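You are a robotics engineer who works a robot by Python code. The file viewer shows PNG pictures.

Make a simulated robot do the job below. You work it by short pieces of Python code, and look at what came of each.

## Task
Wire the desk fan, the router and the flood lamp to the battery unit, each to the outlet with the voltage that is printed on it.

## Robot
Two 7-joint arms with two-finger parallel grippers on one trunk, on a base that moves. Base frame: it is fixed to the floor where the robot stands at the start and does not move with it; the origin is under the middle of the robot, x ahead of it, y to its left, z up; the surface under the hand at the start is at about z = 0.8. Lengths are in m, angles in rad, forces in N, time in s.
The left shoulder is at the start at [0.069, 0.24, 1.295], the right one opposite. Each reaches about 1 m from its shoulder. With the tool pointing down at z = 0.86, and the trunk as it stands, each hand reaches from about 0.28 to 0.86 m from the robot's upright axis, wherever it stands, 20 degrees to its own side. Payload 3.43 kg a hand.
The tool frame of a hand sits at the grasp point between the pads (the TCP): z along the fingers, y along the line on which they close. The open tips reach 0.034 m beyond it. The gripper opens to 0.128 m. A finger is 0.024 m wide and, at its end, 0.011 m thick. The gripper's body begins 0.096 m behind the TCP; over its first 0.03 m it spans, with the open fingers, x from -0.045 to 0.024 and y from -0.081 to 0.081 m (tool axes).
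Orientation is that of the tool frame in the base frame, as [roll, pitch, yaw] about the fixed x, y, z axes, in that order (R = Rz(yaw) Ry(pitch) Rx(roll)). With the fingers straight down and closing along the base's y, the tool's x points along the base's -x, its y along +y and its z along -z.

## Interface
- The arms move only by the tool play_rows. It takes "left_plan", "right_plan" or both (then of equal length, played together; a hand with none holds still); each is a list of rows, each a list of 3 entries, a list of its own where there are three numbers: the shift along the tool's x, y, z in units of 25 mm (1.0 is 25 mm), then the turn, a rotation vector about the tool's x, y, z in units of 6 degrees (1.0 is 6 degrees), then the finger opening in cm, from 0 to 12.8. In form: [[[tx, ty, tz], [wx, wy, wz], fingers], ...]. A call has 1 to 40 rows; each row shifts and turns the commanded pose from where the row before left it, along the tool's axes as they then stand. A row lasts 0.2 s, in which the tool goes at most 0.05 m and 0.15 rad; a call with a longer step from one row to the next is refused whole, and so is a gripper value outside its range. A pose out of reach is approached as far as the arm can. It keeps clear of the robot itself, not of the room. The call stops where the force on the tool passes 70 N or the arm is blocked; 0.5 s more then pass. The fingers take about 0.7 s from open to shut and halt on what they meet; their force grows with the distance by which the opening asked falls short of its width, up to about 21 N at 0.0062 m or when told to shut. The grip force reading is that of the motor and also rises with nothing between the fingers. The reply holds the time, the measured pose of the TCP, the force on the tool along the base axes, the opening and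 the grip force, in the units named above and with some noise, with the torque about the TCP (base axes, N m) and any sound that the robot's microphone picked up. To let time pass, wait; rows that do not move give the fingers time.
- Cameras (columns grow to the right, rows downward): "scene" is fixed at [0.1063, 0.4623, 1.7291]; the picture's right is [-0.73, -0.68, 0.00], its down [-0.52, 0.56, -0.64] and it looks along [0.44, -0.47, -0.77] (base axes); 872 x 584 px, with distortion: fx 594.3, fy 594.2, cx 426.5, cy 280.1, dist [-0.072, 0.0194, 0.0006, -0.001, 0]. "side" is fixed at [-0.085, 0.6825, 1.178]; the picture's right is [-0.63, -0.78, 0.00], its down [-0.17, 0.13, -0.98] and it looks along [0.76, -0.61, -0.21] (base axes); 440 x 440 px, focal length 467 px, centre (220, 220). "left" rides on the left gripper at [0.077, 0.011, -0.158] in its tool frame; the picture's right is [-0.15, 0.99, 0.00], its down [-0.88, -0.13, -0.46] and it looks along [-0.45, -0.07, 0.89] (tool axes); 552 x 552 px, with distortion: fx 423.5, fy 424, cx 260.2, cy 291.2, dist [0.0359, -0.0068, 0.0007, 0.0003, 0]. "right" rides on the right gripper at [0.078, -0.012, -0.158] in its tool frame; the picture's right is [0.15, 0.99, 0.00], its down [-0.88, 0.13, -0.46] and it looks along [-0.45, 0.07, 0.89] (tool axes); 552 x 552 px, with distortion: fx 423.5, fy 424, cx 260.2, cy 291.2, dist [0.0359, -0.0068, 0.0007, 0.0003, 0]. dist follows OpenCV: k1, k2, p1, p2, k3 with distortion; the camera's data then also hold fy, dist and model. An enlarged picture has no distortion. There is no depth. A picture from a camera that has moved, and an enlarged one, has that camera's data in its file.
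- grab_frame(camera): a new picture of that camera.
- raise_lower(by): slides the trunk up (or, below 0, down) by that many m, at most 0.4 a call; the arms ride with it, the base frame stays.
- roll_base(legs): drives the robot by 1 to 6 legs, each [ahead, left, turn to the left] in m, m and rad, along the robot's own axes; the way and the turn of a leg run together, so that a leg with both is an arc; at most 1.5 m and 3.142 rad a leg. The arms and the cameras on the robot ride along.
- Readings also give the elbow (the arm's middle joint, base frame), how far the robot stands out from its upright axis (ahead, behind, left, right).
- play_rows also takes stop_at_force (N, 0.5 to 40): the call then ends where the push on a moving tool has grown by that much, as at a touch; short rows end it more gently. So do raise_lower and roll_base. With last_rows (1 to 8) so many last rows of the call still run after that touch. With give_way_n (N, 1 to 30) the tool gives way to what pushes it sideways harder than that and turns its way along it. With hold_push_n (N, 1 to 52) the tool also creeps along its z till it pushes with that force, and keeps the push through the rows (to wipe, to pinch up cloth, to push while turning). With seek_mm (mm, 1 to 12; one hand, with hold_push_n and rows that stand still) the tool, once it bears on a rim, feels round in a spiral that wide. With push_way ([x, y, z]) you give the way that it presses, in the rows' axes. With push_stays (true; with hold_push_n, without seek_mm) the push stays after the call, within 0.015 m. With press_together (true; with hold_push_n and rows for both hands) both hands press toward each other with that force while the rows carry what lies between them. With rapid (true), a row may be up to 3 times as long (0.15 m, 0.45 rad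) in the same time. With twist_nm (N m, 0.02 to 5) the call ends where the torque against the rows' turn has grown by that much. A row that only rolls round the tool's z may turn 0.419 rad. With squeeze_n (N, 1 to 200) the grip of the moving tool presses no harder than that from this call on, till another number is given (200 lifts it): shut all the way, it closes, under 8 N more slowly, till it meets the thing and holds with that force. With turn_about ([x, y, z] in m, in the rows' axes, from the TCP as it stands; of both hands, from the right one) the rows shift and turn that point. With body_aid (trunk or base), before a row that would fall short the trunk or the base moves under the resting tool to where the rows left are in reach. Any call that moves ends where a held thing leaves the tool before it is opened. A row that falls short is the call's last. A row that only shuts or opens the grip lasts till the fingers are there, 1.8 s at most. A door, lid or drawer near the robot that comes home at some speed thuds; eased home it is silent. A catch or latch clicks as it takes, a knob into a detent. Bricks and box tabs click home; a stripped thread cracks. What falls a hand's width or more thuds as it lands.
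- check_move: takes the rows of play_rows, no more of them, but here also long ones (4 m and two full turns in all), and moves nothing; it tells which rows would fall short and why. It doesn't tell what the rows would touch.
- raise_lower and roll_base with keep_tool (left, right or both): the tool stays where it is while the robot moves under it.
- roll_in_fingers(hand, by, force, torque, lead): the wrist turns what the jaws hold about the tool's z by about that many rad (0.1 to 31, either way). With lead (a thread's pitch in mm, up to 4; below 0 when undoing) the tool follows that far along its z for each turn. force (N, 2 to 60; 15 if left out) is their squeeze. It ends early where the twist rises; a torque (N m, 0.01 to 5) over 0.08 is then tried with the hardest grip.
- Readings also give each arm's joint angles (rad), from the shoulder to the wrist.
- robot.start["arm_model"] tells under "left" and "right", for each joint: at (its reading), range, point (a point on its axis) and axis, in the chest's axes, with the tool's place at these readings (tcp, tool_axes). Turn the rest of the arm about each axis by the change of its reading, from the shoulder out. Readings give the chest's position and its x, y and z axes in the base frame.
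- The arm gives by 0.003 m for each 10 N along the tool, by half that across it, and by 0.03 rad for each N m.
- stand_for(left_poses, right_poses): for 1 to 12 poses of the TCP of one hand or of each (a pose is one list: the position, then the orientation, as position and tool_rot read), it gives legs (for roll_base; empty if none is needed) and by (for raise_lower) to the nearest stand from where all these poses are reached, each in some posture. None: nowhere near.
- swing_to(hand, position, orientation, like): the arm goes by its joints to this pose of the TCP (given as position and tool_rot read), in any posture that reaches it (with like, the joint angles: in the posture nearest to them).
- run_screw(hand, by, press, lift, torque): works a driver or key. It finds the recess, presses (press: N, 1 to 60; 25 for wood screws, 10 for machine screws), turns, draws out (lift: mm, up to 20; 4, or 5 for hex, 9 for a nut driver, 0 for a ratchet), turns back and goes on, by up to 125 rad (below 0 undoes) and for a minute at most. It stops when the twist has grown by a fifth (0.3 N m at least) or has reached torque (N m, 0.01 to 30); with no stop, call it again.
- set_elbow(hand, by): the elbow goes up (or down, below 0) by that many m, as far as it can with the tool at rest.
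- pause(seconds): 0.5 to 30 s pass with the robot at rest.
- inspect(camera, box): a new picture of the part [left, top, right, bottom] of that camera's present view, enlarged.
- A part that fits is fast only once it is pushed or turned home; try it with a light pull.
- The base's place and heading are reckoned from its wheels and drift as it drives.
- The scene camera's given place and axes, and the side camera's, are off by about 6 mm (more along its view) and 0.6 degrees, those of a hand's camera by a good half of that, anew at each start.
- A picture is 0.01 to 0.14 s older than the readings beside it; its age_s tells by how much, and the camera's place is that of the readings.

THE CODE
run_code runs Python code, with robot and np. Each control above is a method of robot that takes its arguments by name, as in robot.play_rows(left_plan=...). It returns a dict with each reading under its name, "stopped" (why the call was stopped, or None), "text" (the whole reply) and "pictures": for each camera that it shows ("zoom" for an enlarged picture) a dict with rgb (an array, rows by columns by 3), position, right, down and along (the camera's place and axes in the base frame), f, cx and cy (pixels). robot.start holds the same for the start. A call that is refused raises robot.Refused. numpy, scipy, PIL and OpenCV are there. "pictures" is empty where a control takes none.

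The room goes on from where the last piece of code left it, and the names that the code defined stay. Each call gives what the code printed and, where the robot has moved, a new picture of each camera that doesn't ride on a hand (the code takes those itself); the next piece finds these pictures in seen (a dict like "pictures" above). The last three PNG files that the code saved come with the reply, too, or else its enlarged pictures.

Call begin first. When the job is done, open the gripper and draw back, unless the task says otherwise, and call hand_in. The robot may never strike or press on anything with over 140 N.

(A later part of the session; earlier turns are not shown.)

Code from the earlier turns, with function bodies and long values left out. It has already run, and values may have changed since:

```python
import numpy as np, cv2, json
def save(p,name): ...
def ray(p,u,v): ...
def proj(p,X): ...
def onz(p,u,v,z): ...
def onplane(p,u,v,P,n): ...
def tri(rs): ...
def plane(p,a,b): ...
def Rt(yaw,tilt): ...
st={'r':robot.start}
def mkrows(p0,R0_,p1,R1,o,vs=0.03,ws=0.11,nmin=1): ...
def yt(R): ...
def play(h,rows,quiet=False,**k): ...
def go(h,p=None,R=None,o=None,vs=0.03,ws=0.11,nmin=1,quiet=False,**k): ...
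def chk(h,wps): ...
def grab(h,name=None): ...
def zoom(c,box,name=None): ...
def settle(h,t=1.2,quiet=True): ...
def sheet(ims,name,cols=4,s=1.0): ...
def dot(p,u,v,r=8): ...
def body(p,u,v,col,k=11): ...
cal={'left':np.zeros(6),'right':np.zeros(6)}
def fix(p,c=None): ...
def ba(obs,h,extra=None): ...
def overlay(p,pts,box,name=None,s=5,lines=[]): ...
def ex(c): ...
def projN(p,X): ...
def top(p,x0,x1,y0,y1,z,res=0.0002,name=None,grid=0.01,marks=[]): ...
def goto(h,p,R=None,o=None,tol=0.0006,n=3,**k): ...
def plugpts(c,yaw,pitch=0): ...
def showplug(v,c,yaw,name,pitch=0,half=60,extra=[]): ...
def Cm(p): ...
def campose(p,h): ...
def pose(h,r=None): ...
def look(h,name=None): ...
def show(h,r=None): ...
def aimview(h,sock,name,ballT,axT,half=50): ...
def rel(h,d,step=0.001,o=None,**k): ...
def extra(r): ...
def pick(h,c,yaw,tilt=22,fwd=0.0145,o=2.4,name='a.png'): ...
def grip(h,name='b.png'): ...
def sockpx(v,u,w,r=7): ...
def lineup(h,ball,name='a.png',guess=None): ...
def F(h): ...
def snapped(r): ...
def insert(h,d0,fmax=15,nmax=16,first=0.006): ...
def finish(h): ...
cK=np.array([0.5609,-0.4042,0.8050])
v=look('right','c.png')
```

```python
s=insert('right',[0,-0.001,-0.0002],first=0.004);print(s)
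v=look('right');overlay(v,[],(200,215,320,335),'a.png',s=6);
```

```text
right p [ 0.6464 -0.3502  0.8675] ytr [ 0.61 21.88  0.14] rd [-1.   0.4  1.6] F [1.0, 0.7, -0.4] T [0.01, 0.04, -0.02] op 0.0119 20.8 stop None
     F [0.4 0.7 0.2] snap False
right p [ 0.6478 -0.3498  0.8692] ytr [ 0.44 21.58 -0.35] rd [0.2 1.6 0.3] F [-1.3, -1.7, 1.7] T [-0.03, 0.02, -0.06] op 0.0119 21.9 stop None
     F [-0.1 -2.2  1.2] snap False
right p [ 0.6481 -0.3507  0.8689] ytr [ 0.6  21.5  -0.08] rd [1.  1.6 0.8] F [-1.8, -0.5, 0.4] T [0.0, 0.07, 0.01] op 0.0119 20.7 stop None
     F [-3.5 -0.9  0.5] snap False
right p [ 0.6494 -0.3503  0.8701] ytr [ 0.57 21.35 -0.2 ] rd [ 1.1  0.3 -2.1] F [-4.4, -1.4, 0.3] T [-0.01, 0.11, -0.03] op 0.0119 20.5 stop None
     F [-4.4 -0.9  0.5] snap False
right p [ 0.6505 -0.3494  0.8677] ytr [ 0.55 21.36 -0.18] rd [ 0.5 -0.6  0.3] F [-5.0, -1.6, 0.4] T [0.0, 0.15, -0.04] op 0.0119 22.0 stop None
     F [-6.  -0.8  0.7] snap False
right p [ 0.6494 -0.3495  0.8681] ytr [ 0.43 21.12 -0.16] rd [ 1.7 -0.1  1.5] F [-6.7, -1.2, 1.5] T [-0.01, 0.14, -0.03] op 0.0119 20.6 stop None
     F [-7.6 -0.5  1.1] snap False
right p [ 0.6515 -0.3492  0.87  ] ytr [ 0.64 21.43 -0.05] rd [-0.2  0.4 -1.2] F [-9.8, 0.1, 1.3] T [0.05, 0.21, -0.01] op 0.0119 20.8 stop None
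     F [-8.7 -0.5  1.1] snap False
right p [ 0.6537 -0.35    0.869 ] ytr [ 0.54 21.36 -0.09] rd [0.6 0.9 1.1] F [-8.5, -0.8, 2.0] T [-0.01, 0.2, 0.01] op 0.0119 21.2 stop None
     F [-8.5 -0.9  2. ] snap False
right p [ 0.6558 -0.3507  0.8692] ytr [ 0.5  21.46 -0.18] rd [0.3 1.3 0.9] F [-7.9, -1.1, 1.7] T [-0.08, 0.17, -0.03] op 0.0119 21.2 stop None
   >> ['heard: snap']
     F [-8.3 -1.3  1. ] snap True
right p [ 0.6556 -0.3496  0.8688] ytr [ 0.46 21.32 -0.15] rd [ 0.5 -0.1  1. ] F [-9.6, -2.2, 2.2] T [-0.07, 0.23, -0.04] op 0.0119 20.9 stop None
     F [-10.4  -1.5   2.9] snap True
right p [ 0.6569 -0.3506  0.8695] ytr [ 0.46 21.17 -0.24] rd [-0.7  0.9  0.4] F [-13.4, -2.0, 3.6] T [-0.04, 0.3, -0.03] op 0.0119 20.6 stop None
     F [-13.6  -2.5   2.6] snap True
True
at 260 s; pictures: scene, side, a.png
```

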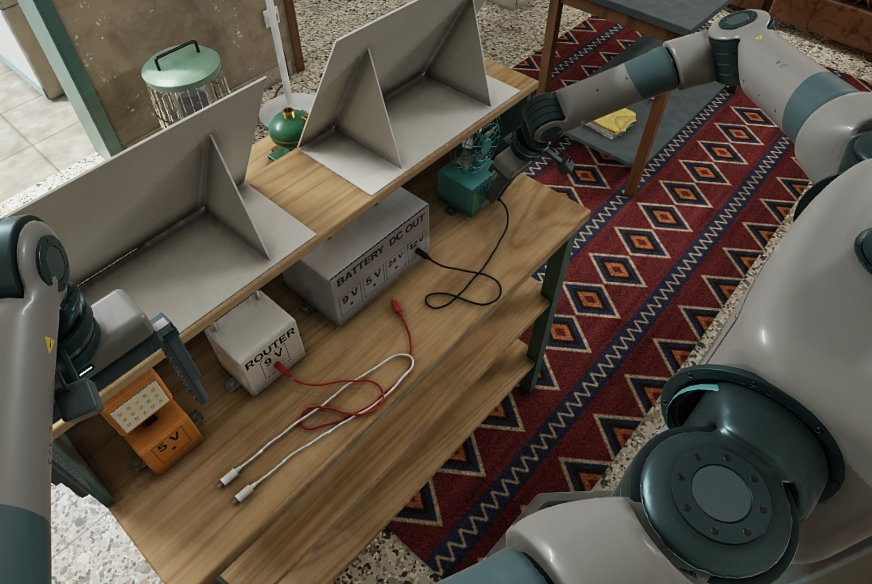

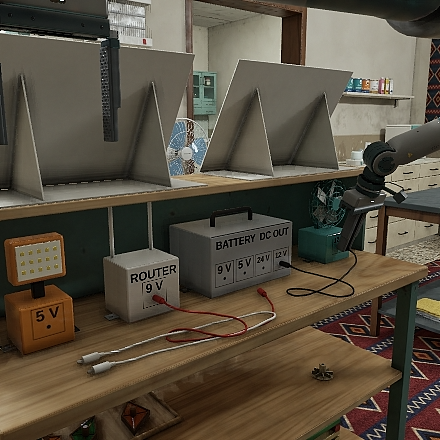

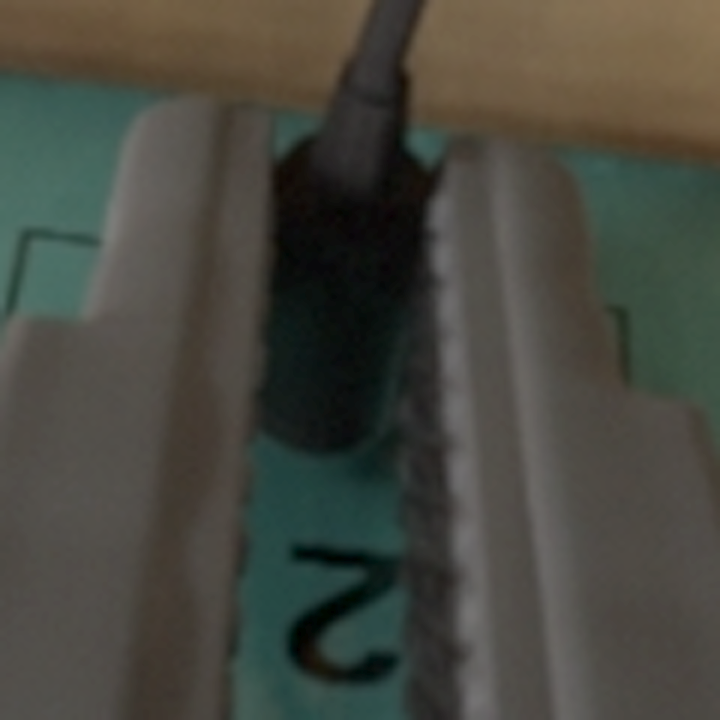

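```python
finish('right')
go('right',(0.60,-0.30,0.92),Rt(0,22));settle('right',0.5)
look('right','a.png')
go('right',(0.60,-0.02,0.91),Rt(-15,22))
goto('right',(0.611,0.0,0.865),Rt(-20,22),o=2.4,n=1)
cB=np.array([0.627,-0.005,0.8055])
v=look('right','b.png'); showplug(v,cB,-20,'c.png')
```

```text
pull [-7.3 -1.6 -1.4] [ 0.6566 -0.3498  0.8694]
   pull [-2.9 -0.8 -2.5] [ 0.6558 -0.3495  0.8683]
   pull [ 0.4 -0.5 -3.3] [ 0.6569 -0.3499  0.8681]
   pull [ 3.4 -0.4 -4.6] [ 0.6556 -0.3495  0.8692]
   seat [-8.1 -0.2 -1.6] [ 0.6555 -0.3507  0.8687]
right p [ 0.6564 -0.35    0.8691] ytr [ 0.45 21.49 -0.23] rd [-0.4  0.3  0.6] F [-2.0, -1.3, -1.9] T [-0.01, 0.12, -0.06] op 0.0119 21.1 stop None
right p [ 0.6567 -0.3491  0.8707] ytr [ 0.5  21.6  -0.16] rd [-0.1  0.6  0.4] F [-0.3, -0.1, -0.2] T [-0.04, 0.02, 0.0] op 0.0237 0.0 stop None
right p [ 0.6462 -0.3505  0.8984] ytr [ 0.45 21.7  -0.15] rd [-0.8  2.   0.7] F [-0.4, -0.4, 0.5] T [0.03, -0.02, -0.04] op 0.0237 0.1 stop None
right p [ 0.6014 -0.3011  0.9203] ytr [-0.11 22.07 -0.17] rd [-0.5  0.4  1.9] F [0.3, -0.1, 0.1] T [0.02, 0.01, 0.01] op 0.0237 0.0 stop None
right p [ 0.5959 -0.0183  0.9104] ytr [-14.9   22.26   0.23] rd [ 0.1 -0.4 -0.1] F [0.4, 0.0, -0.4] T [0.01, -0.03, -0.01] op 0.0237 0.0 stop None
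right p [ 0.613  -0.0011  0.8657] ytr [-19.79  21.81   0.48] rd [-0.2 -0.1  0.9] F [1.1, 0.0, -0.6] T [0.02, 0.01, 0.02] op 0.0237 0.1 stop None
box [200, 165, 320, 285]
at 281 s; pictures: scene, side, a.png, b.png, c.png
```

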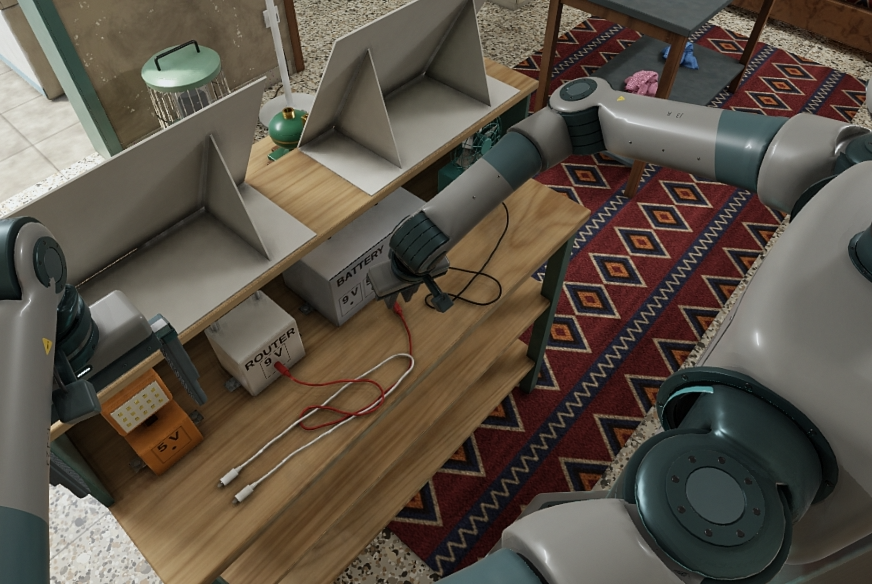

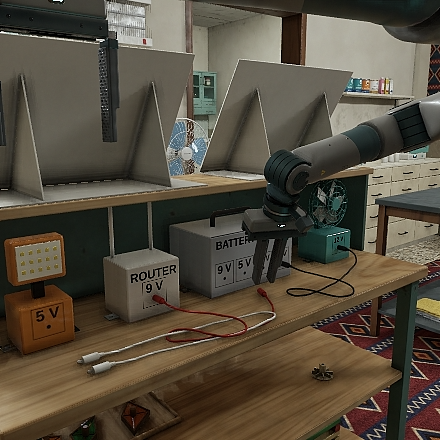

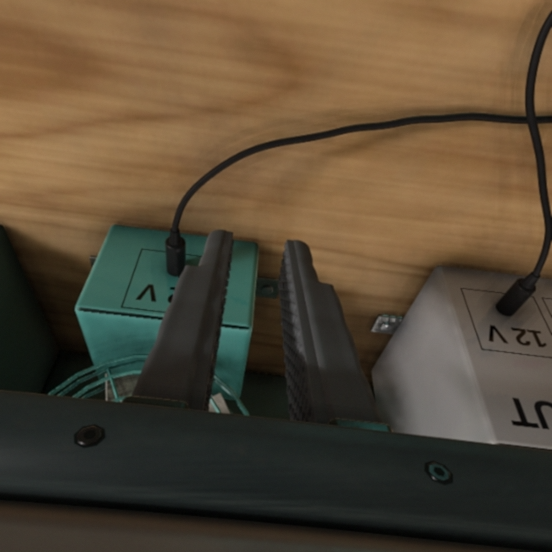

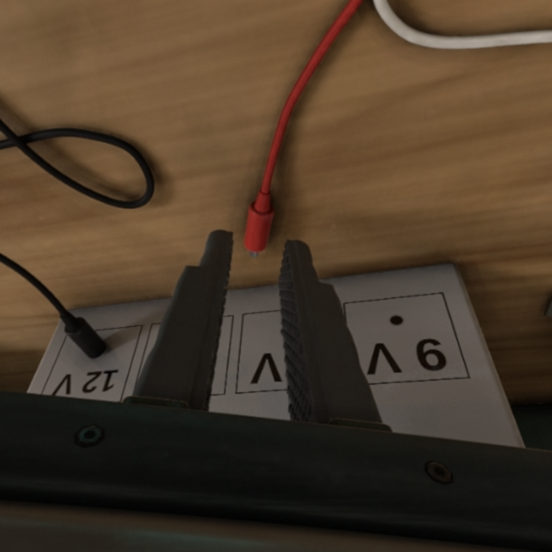

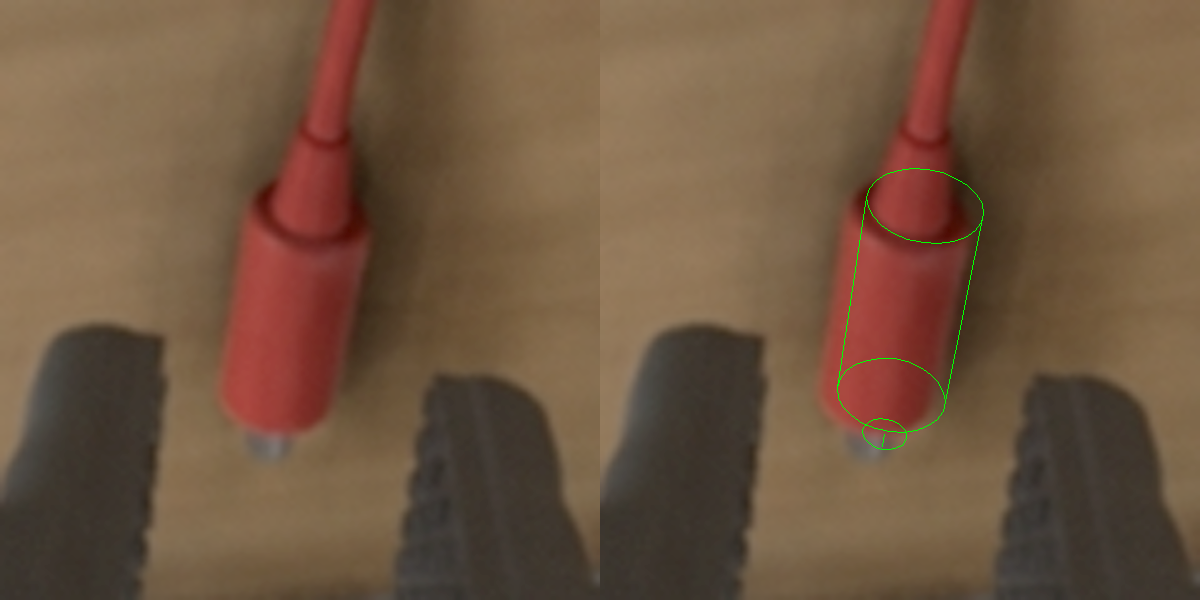

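```python
v=pick('right',(0.6274,-0.0066,0.8055),-20.3,fwd=0.015)
assert v is not None and v['tcp'][2]<0.8385
rel('right',[0,0,0.0003])
vg=grip('right')
rel('right',[0.002,0,0.03],step=0.006)
go('right',(0.625,0.06,0.870),Rt(0.4,22),vs=0.01,ws=0.06);settle('right',0.8,False)
v=look('right','c.png')
```

```text
right p [ 0.6134 -0.0012  0.8457] ytr [-20.36  22.16  -0.13] rd [-1.2  0.8  0.6] F [-0.3, 0.4, 0.5] T [-0.02, -0.02, 0.01] op 0.0237 0.1 stop None
right p [ 0.6121 -0.0025  0.8353] ytr [-20.3   22.2   -0.17] rd [-0.5  0.4  1. ] F [-0.2, 1.0, 0.2] T [0.02, 0.02, 0.04] op 0.0237 0.0 stop stopped in row 14 (right hand): the force on the tool changed by as much as was asked; the commanded pose now lies on the row's line, as far along as the tool got
right p [ 0.6121 -0.0028  0.8356] ytr [-20.31  22.21  -0.2 ] rd [-0.5  0.5  0.8] F [0.6, -0.2, -0.2] T [0.0, -0.02, -0.01] op 0.0237 0.1 stop None
box [200, 206, 320, 326]
right p [ 0.6123 -0.0027  0.8356] ytr [-20.31  22.21  -0.19] rd [-0.6  0.4  0.9] F [-0.1, 0.0, 0.9] T [0.02, 0.0, 0.01] op 0.0237 0.1 stop None
right p [ 0.6136 -0.0028  0.8361] ytr [-20.32  22.     0.07] rd [-2.9  0.4  0.4] F [0.9, 0.0, 2.3] T [-0.06, -0.04, -0.03] op 0.0117 20.7 stop None
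right p [ 0.6135 -0.0029  0.8361] ytr [-20.31  22.     0.06] rd [-2.9  0.5  0.4] F [1.1, -0.4, 2.2] T [-0.02, -0.1, 0.03] op 0.0117 20.5 stop None
right p [ 0.6138 -0.003   0.8638] ytr [-20.37  21.83   0.07] rd [-1.   1.4  0.7] F [0.2, 0.3, 0.4] T [0.02, -0.02, -0.01] op 0.0117 20.9 stop None
right p [0.6247 0.06   0.8711] ytr [ 0.35 22.14 -0.38] rd [0.3 0.5 0.5] F [-0.1, 0.2, -0.7] T [-0.02, 0.0, -0.01] op 0.0117 21.4 stop None
right p [0.6247 0.0601 0.8712] ytr [ 0.34 22.16 -0.38] rd [0.7 0.9 0.7] F [-0.5, -0.8, -0.9] T [-0.02, -0.01, -0.01] op 0.0117 20.9 stop None
at 295 s; pictures: scene, side, a.png, b.png, c.png
```

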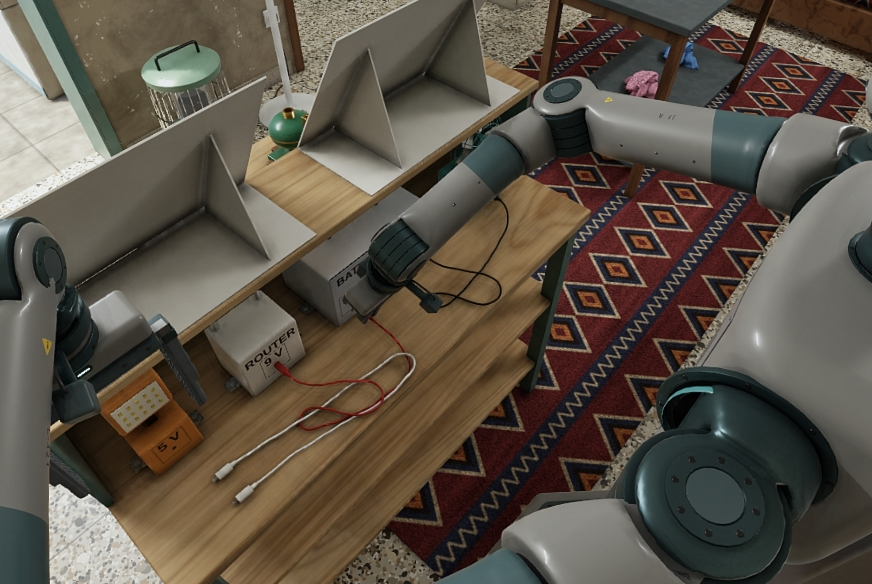

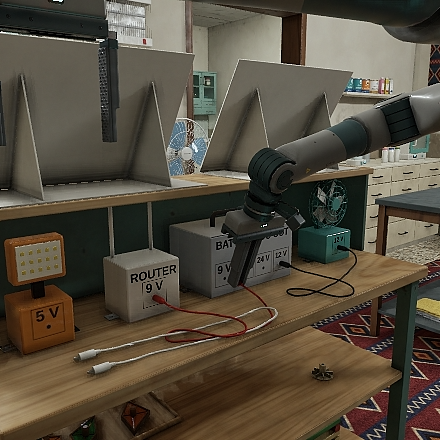

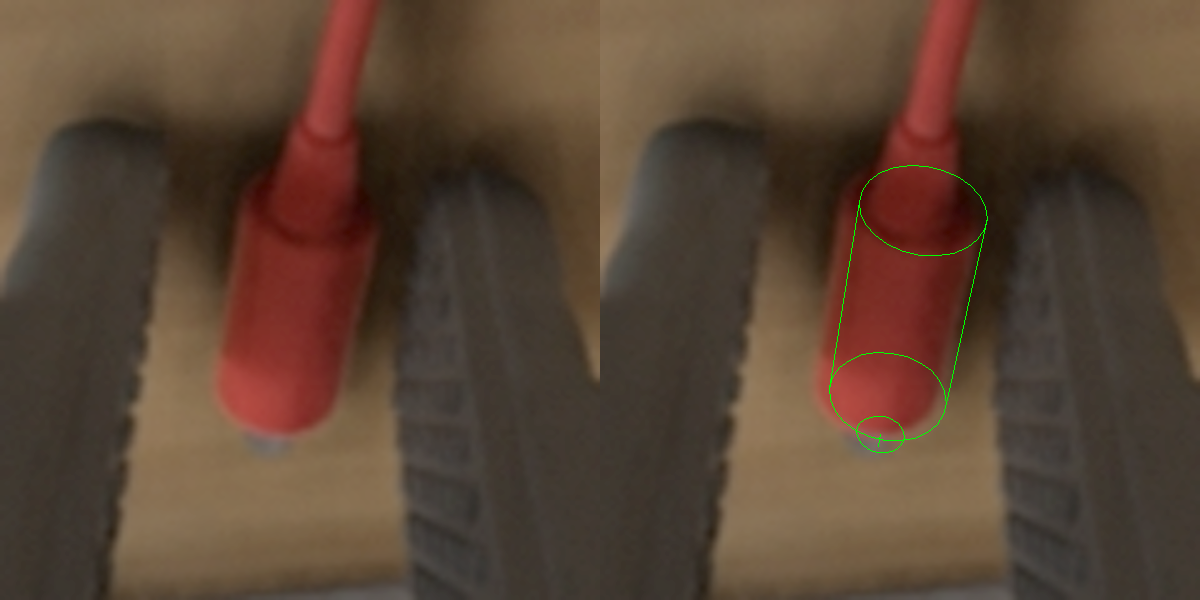

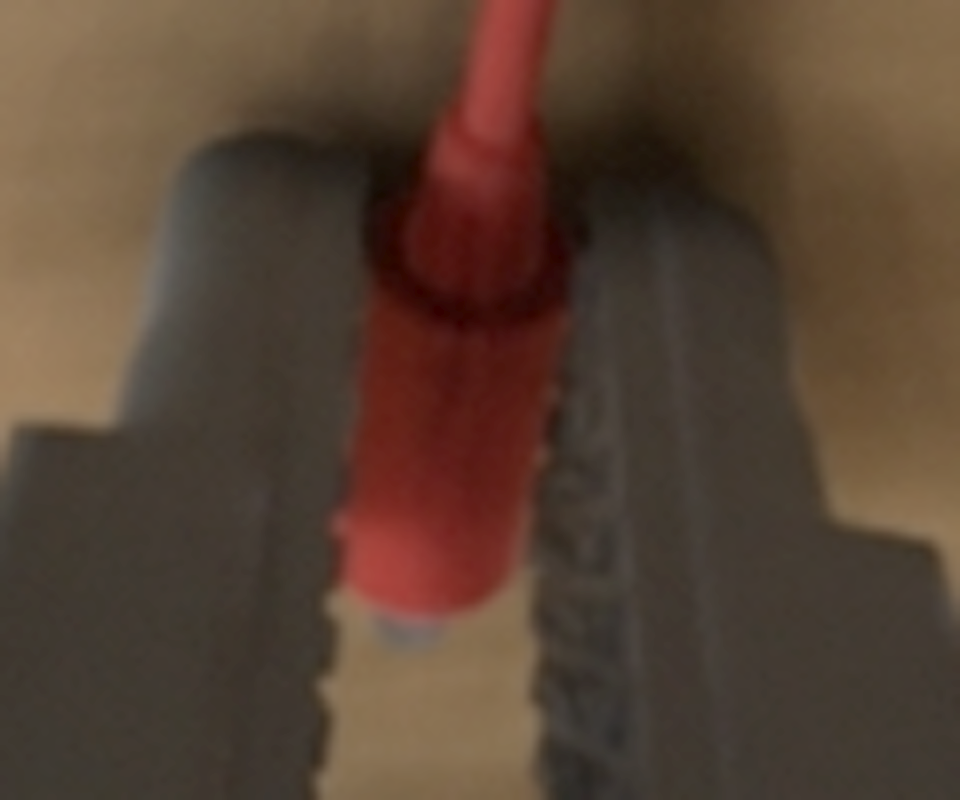

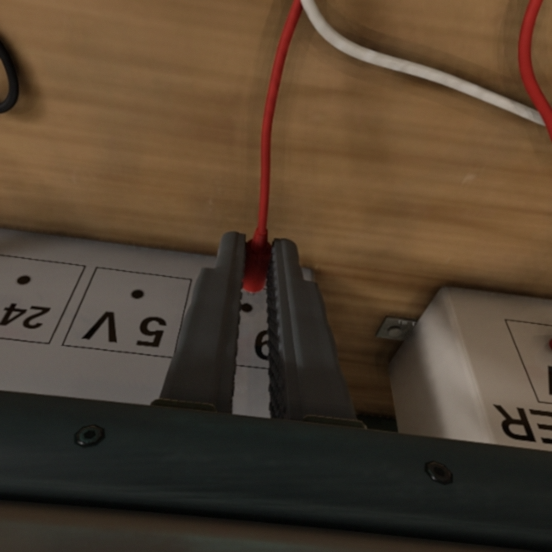

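```python
goto('right',(0.636,0.0597,0.8683),Rt(0.4,22.0),vs=0.004,n=1,stop_at_force=4)
dy,rows=lineup('right',(250.9,291.7))
```

```text
right p [0.6364 0.0618 0.8669] ytr [ 0.26 21.86 -0.01] rd [-0.3  0.1  1.4] F [0.0, -0.1, -0.7] T [0.02, 0.01, -0.03] op 0.0117 20.7 stop None
tcp [0.6364 0.0618 0.8669] sock px [247.2877 300.5753] [11  8 73] dy mm -1.14 rows beyond ball 8.9
at 300 s; pictures: scene, side, a.png
```

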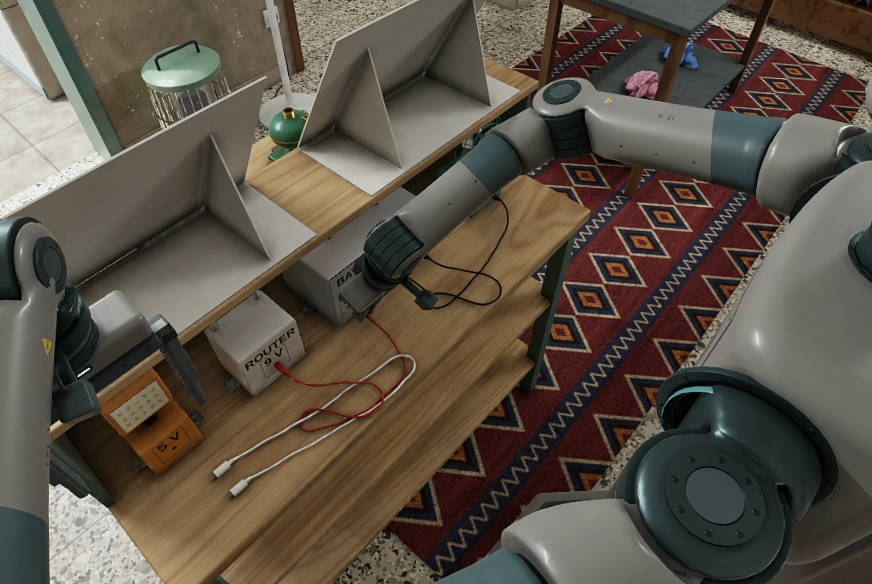

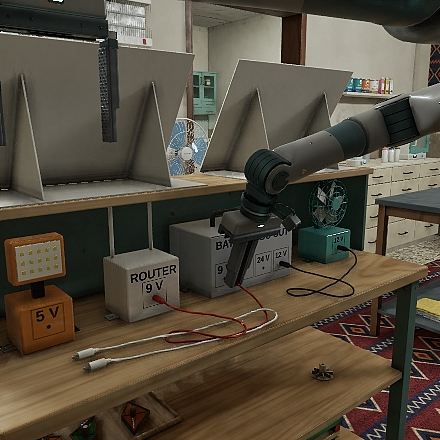

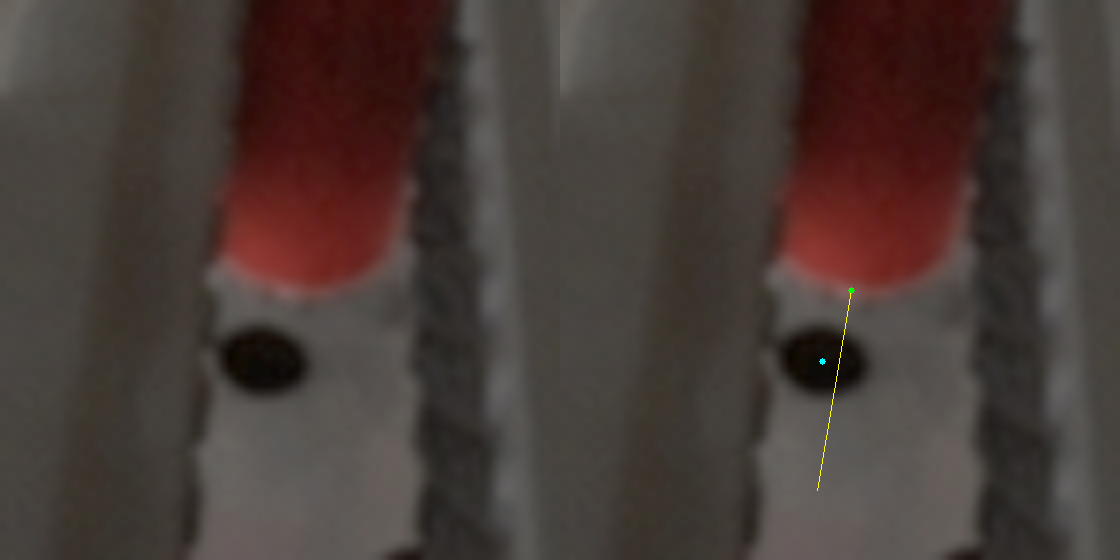

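```python
s=insert('right',[0,-0.0012,0.0003],first=0.004);print(s)
v=look('right');overlay(v,[],(200,215,320,335),'a.png',s=6);
```

```text
right p [0.6397 0.0598 0.866 ] ytr [ 0.24 21.8  -0.02] rd [-0.4  1.8  1.8] F [0.1, -0.4, -0.1] T [-0.02, 0.01, 0.01] op 0.0117 21.5 stop None
     F [ 0.7 -0.2 -0.6] snap False
right p [0.64   0.0592 0.8677] ytr [ 0.27 21.75  0.02] rd [-0.2  2.5  0.4] F [-2.9, 0.2, 0.3] T [0.0, 0.08, -0.01] op 0.0117 20.8 stop None
     F [-2.9 -1.2  0.8] snap False
right p [0.6415 0.0601 0.8687] ytr [ 0.27 21.78 -0.03] rd [0.7 0.7 0.7] F [-3.6, -0.7, 1.4] T [0.01, 0.05, 0.0] op 0.0118 20.8 stop None
     F [-3.9  0.7  1. ] snap False
right p [0.6426 0.0615 0.8679] ytr [ 0.25 21.64 -0.08] rd [ 0.5 -0.9  2. ] F [-4.8, -2.0, 2.1] T [-0.07, 0.08, -0.07] op 0.0117 21.7 stop None
     F [-5.3 -1.2  2.1] snap False
right p [0.643  0.0614 0.8678] ytr [ 0.33 21.67 -0.04] rd [ 0.4 -0.9  2.1] F [-6.4, -0.8, 2.8] T [-0.04, 0.15, -0.05] op 0.0117 20.9 stop None
     F [-7.4 -1.4  2.9] snap False
right p [0.6456 0.0591 0.8692] ytr [ 0.3  21.49 -0.24] rd [-0.2  2.4  0.1] F [-6.6, -1.8, 1.2] T [-0.06, 0.2, -0.06] op 0.0117 21.2 stop None
     F [-8.5 -2.5  0.8] snap False
right p [0.6449 0.0599 0.8677] ytr [ 0.21 21.33 -0.18] rd [1.3 0.9 2.2] F [-9.5, -2.1, 2.0] T [-0.03, 0.2, -0.05] op 0.0117 20.7 stop None
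     F [-9.7 -1.2  2.9] snap False
right p [0.6473 0.0604 0.8685] ytr [ 0.43 21.25  0.09] rd [2.  0.7 0.7] F [-7.6, 0.5, -0.1] T [-0.01, 0.22, 0.0] op 0.0117 20.8 stop None
   >> ['heard: snap']
     F [-6.8  0.1 -0.3] snap True
right p [0.6474 0.0604 0.8686] ytr [ 0.43 21.28  0.09] rd [2.  0.7 0.6] F [-7.6, -0.3, 1.2] T [-0.03, 0.2, 0.02] op 0.0117 20.8 stop None
     F [-6.9  0.3  0.7] snap True
right p [0.6495 0.06   0.869 ] ytr [ 0.47 21.23 -0.04] rd [-0.5  0.6  0. ] F [-9.5, -0.3, 0.6] T [-0.04, 0.23, 0.0] op 0.0117 20.8 stop None
     F [-11.   -0.4   0.7] snap True
right p [0.6499 0.0594 0.8686] ytr [ 0.45 21.02  0.01] rd [-0.8  1.2  0.5] F [-12.3, -2.2, 1.1] T [-0.08, 0.39, -0.06] op 0.0117 21.2 stop None
     F [-13.7  -2.8   1.4] snap True
True
at 316 s; pictures: scene, side, a.png
```

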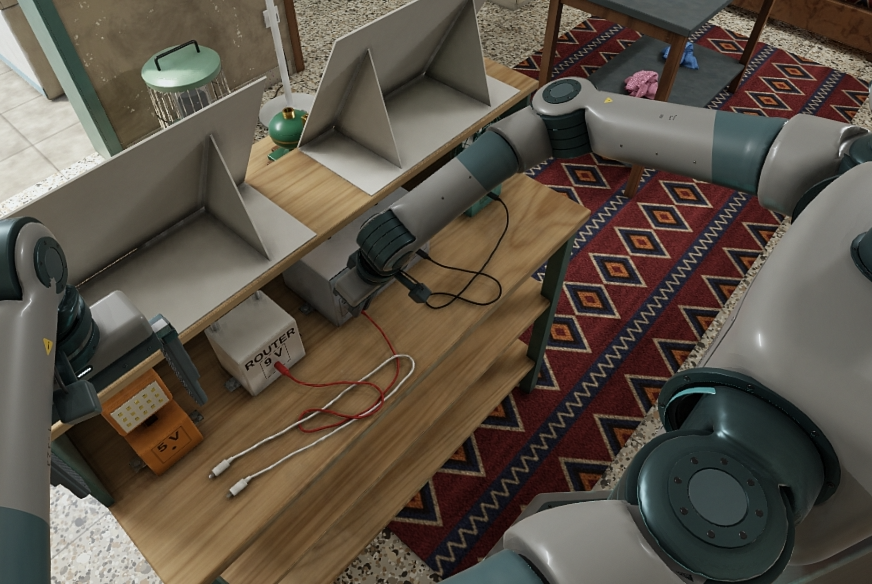

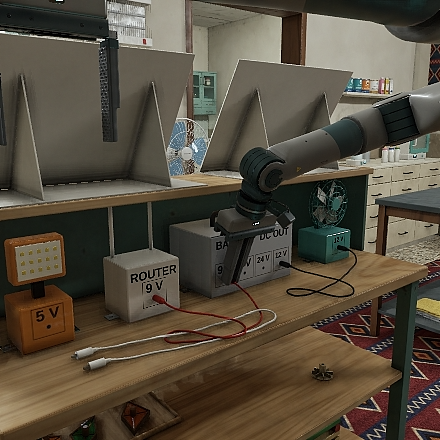

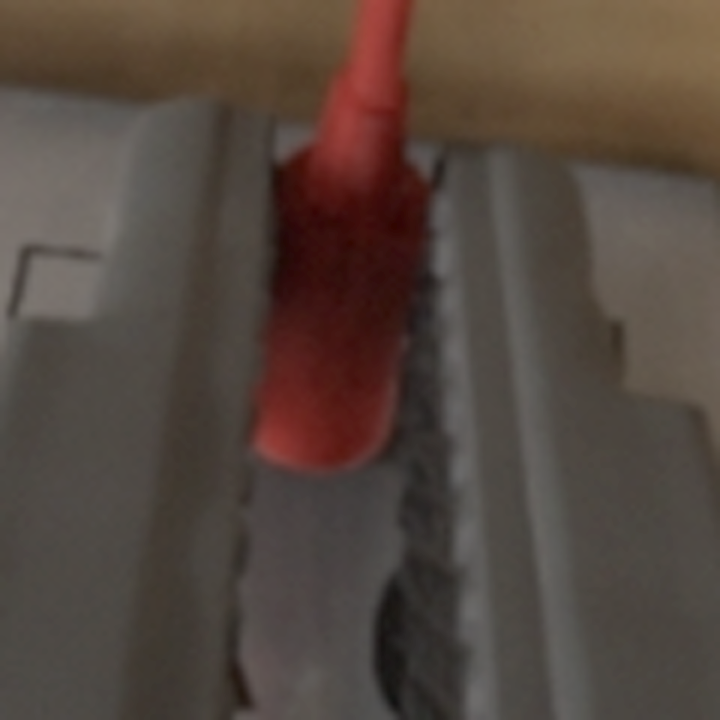

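```python
finish('right')
go('right',(0.60,0.08,0.93),Rt(0,15),o=8);go('right',(0.56,0.14,0.95),Rt(0,5));settle('right',0.6)
v=look('right','a.png')
go('right',(0.50,-0.25,1.05),Rt(0,5))
zoom('scene',[190,290,470,510],'b.png');zoom('side',[120,250,300,380],'c.png');
```

```text
pull [-7.9 -1.1  0.1] [0.6498 0.0596 0.8688]
   pull [-2.4 -0.2 -1.5] [0.649  0.0587 0.8685]
   pull [-1.7 -0.5 -0.7] [0.649  0.0587 0.8685]
   pull [-0.7  0.4 -1.3] [0.6489 0.0602 0.8688]
   pull [ 5.9  0.  -1.9] [0.6482 0.0588 0.8681]
   seat [-8.5  0.4  0. ] [0.6486 0.0596 0.8692]
right p [0.649  0.0596 0.8689] ytr [ 0.48 21.69  0.15] rd [0.4 1.3 0.4] F [-2.9, 0.2, -1.0] T [0.0, 0.13, 0.02] op 0.0117 21.1 stop None
right p [0.6496 0.0592 0.87  ] ytr [ 0.39 21.83  0.33] rd [ 1.3  0.9 -1.4] F [0.1, 1.4, -0.2] T [-0.01, 0.01, -0.02] op 0.0239 0.0 stop None
right p [0.6414 0.0595 0.8976] ytr [ 0.44 21.96  0.2 ] rd [-0.3  0.6  1. ] F [0.2, -0.5, 0.4] T [0.0, 0.0, 0.02] op 0.0239 0.1 stop None
right p [0.5972 0.0802 0.9308] ytr [-0.   15.18  0.01] rd [-0.7 -0.1  1. ] F [-0.4, -0.6, 0.1] T [-0.03, 0.03, -0.03] op 0.08 0.0 stop None
right p [0.5631 0.141  0.9493] ytr [-0.22  5.11 -0.13] rd [-0.5  0.2  0.9] F [-0.3, -0.8, -0.6] T [-0.02, -0.01, 0.01] op 0.08 0.0 stop None
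right p [ 0.5029 -0.2508  1.0481] ytr [0.36 4.78 0.22] rd [0.9 0.8 1.9] F [0.0, 0.2, 0.5] T [0.0, 0.04, 0.05] op 0.08 0.1 stop None
at 337 s; pictures: scene, side, a.png, b.png, c.png
```

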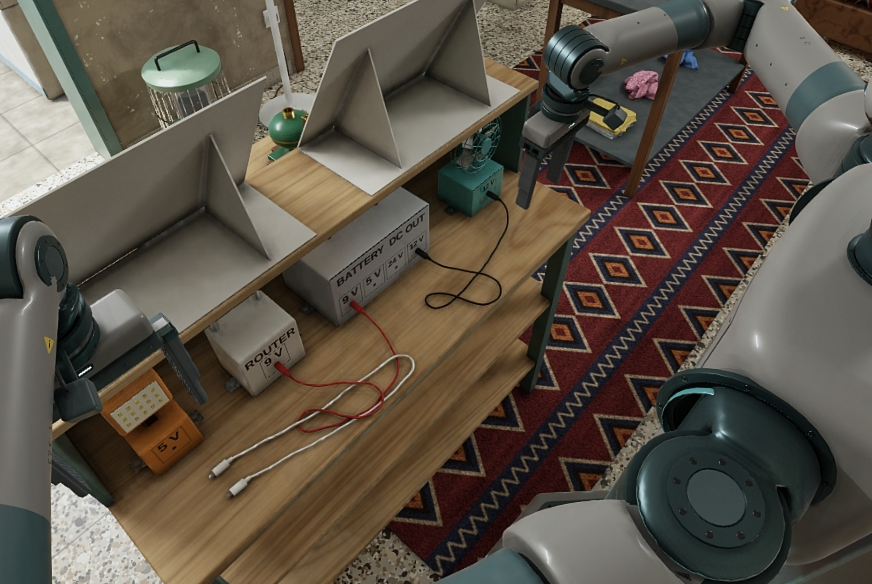

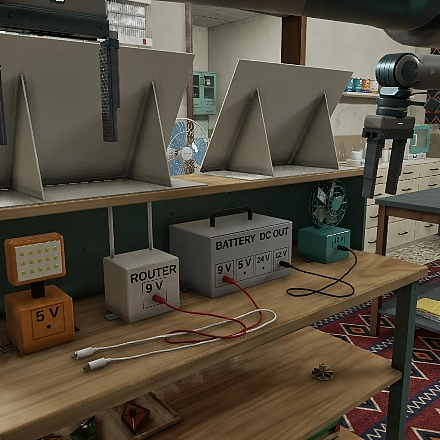

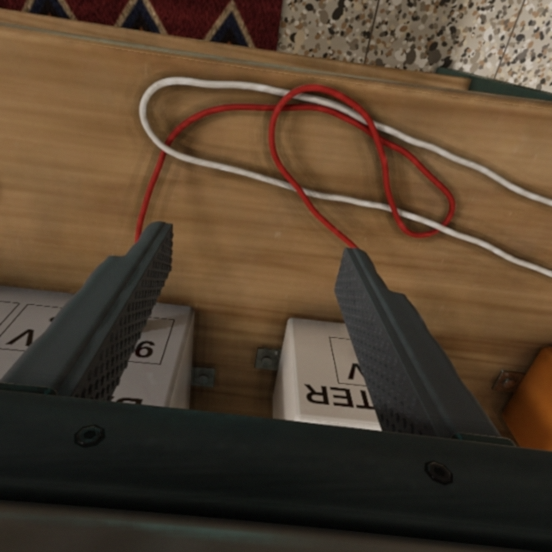

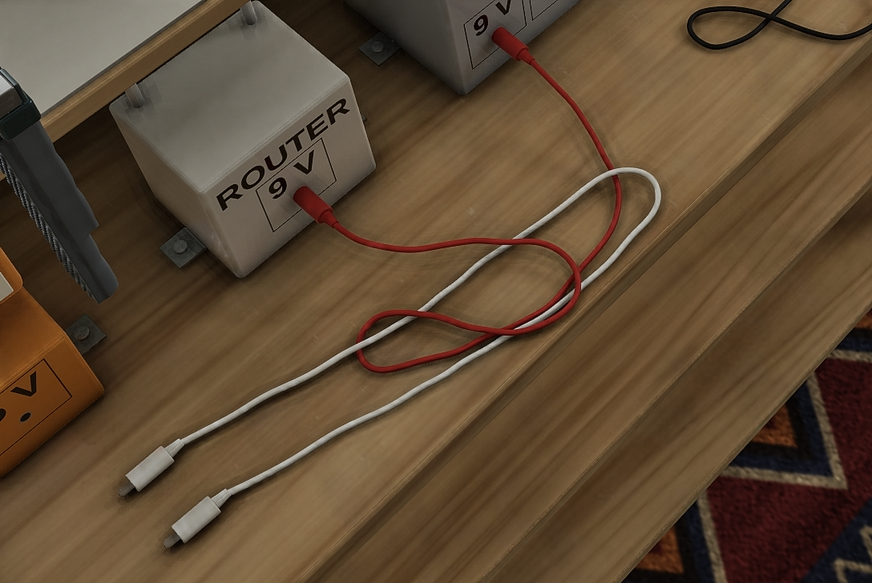

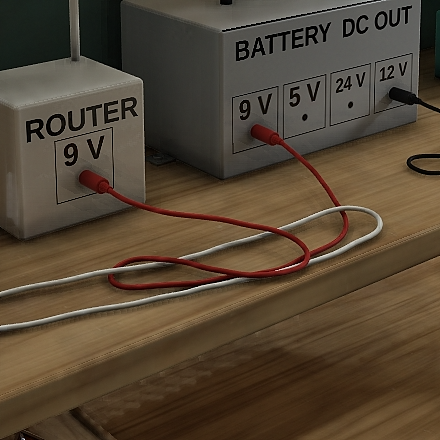

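```python
lv=[]
go('left',(0.50,0.44,1.03),Rt(0,22),o=9)
for P,y,t in [((0.58,0.43,0.91),0,25),((0.56,0.47,0.92),-30,25),((0.57,0.36,0.91),40,25),((0.58,0.39,0.90),88,22)]:
    go('left',P,Rt(y,t),o=9 if y<80 else 2.4); settle('left'); lv.append(look('left'))
sheet([v['rgb'] for v in lv],'a.png',2)
overlay(lv[-1],[],(190,150,350,290),'b.png',s=6);print(st['r']['left_elbow'],st['r']['left_joint angles'])
```

```text
left p [0.4987 0.4405 1.0312] ytr [-0.16 21.75  0.02] rd [ 0.9  1.8 -0.5] F [0.5, -0.3, -0.2] T [-0.02, 0.02, -0.04] op 0.0899 0.0 stop None
left p [0.5822 0.431  0.9096] ytr [ 0.3  25.15  0.05] rd [ 1.2  1.  -1.9] F [-0.1, -0.2, 0.5] T [-0.01, 0.01, -0.02] op 0.0899 0.0 stop None
left p [0.561  0.4692 0.9181] ytr [-27.29  25.16   0.04] rd [ 0.7 -0.  -0.2] F [-0.4, -0.4, -0.3] T [-0.03, -0.01, -0.02] op 0.0899 0.1 stop None
left p [0.5708 0.3574 0.9117] ytr [39.82 25.32  0.06] rd [-0.5  2.2 -2. ] F [0.7, -0.4, 0.3] T [0.0, 0.01, 0.0] op 0.0899 0.0 stop None
left p [0.5782 0.3897 0.9   ] ytr [88.06 21.94  0.23] rd [ 1.3  1.7 -0.2] F [0.6, -1.5, -0.1] T [0.01, -0.01, -0.03] op 0.0238 0.0 stop None
[0.3712, 0.5382, 1.2366] [1.391, 0.845, -1.815, 1.74, -1.99, 1.531, -0.62]
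at 354 s; pictures: scene, side, a.png, b.png
```

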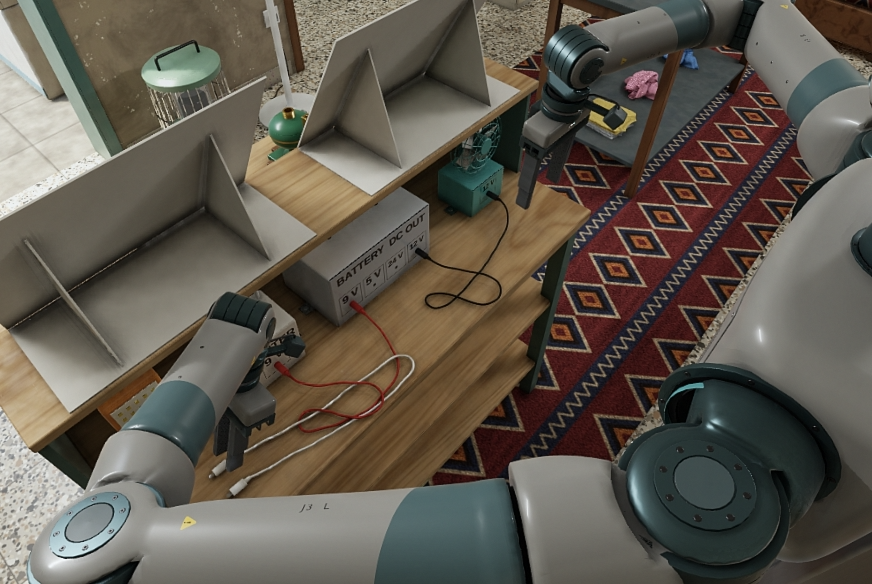

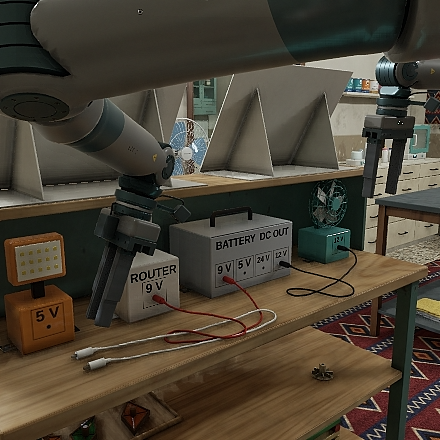

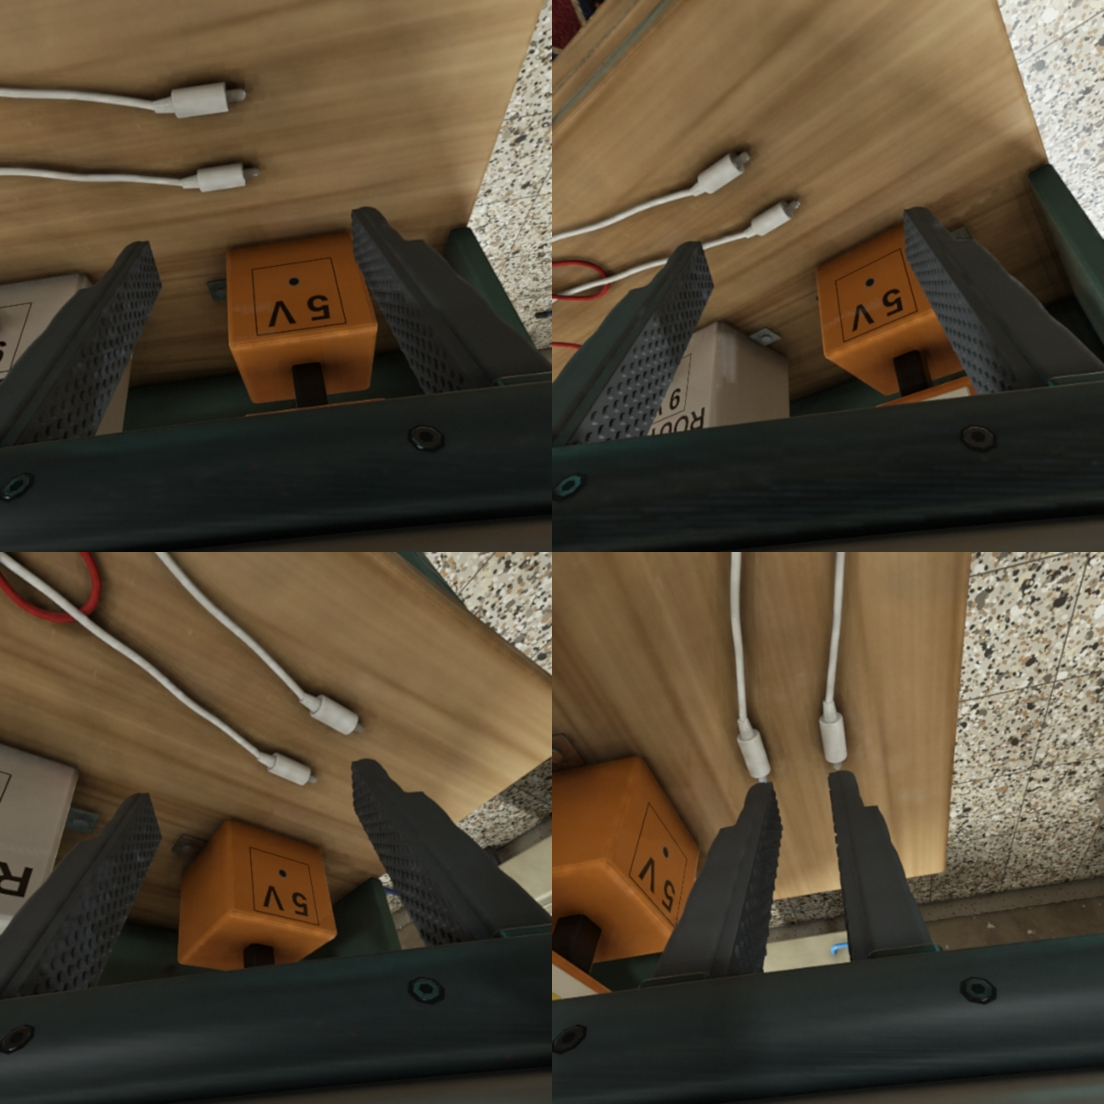

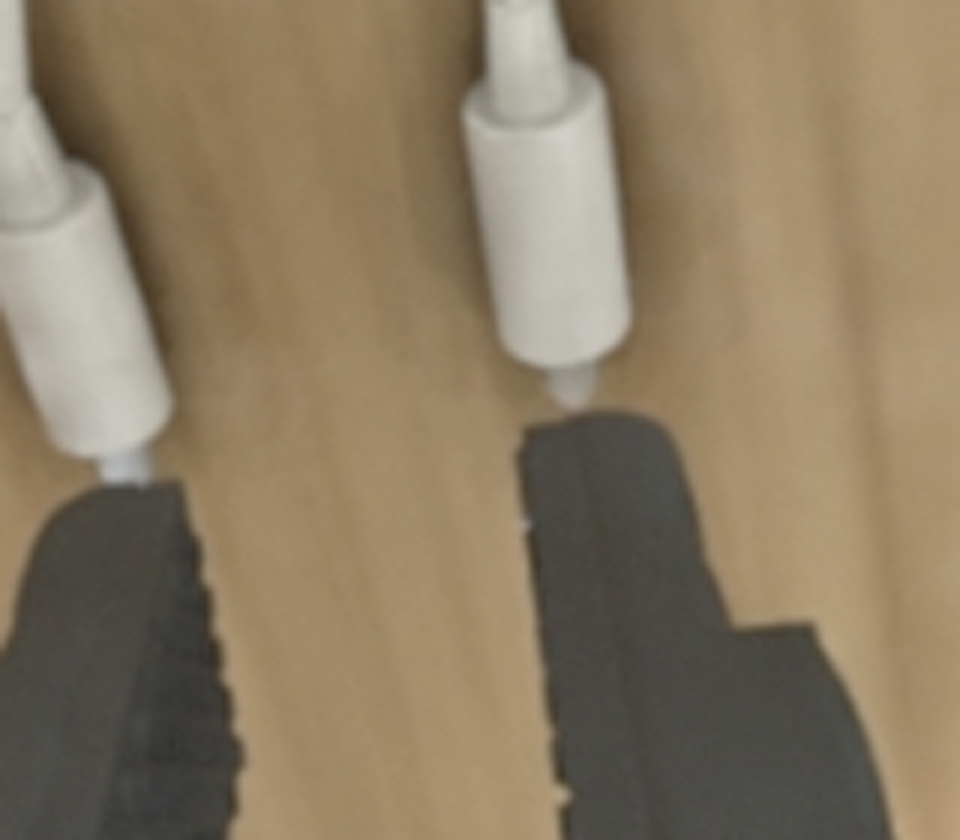

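```python
def dotR(p,u,v,r=7):
    q=dict(p); q['rgb']=p['rgb'][...,[0,0,0]]; return dot(q,u,v,r)
lobs=[]
for v,uv in zip(lv,[(294,282),(318,282),(283,322),(114,300)]): lobs.append((v,'lamp',dotR(v,*uv),1.0))
for v,(a_,b_) in zip(lv,[((220.5,177.5),(199.5,99.5)),((221.5,217.5),(168,174)),((291,216.5),(336,163.5)),((202,201.3),(280.8,185.2))]):
    lobs+=[(v,'wA',np.array(a_,float),0.5),(v,'wB',np.array(b_,float),0.5)]
vl=lv[-1]
def exl(c):
    q=fix(vl,c); m=proj(q,vl['tcp']+vl['R']@np.array([0.012,0,0.034])); return (m-np.array([(180+523)/12+189.5,(482+430)/12+149.5]))*0.5
print(exl(np.zeros(6))*2)
cal['left'],WL=ba(lobs,'left',exl);print(exl(cal['left'])*2)
top(fix(lv[0]),0.54,0.64,0.34,0.46,WL['wA'][2],name='a.png',marks=[WL['wA'],WL['wB']]);top(fix(lv[3]),0.54,0.64,0.34,0.46,WL['wA'][2],name='b.png',marks=[WL['wA'],WL['wB']]);
```

```text
[8.3571 6.2273]
cal [4.0044 0.8247 7.3078] [-0.3334  0.0224  0.2019] rms 0.7197804295819504
sd [0.943  1.0595 1.3978 4.8388 3.5302 4.014  0.4914 0.4781 0.9844]
[[ 1.  -0.1 -0.2  0.   1.2  0.8 -0.9 -0.4 -1.  -1.  -0.   0.3]
 [-0.7  1.6 -0.8 -0.1 -0.8 -0.1  0.8  0.4 -0.3 -0.7  0.5  0.7]]
lamp [0.6732 0.4512 0.8402] [0.6766 0.4486 0.8355]
wA [0.608  0.4165 0.806 ] [0.6088 0.4128 0.8001]
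wB [0.5599 0.415  0.807 ] [0.5587 0.4112 0.8012]
[-0.9553 -0.3123]
at 354 s; pictures: a.png, b.png
```

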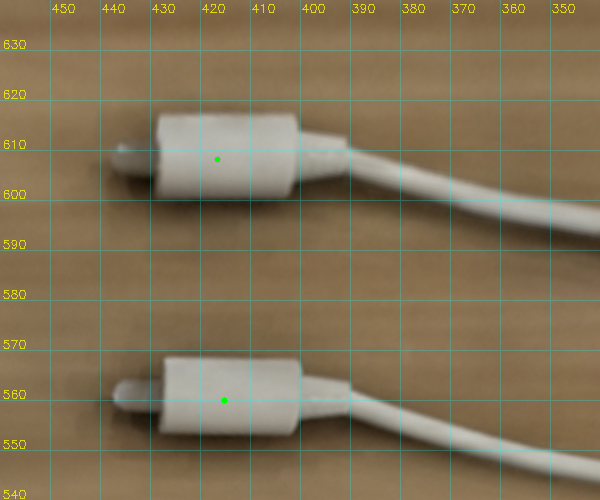

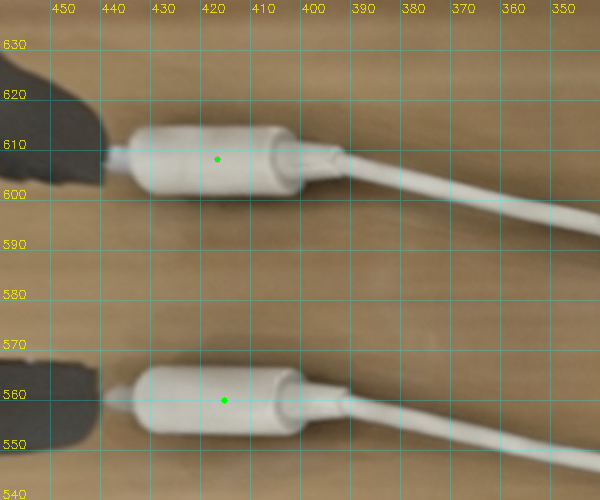

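```python
cW=np.array([0.608,0.4160,0.8062])
goto('left',(0.606,0.400,0.866),Rt(85,22),o=2.4,n=1,vs=0.01)
v=look('left','a.png'); showplug(v,cW,90,'b.png'); zoom('scene',[130,250,330,420],'c.png');
```

```text
left p [0.6071 0.4006 0.8653] ytr [85.08 21.82 -0.04] rd [ 1.2  1.5 -1.4] F [0.5, -0.1, -0.2] T [-0.02, 0.02, -0.02] op 0.0238 0.0 stop None
box [190, 156, 310, 276]
at 357 s; pictures: scene, side, a.png, b.png, c.png
```

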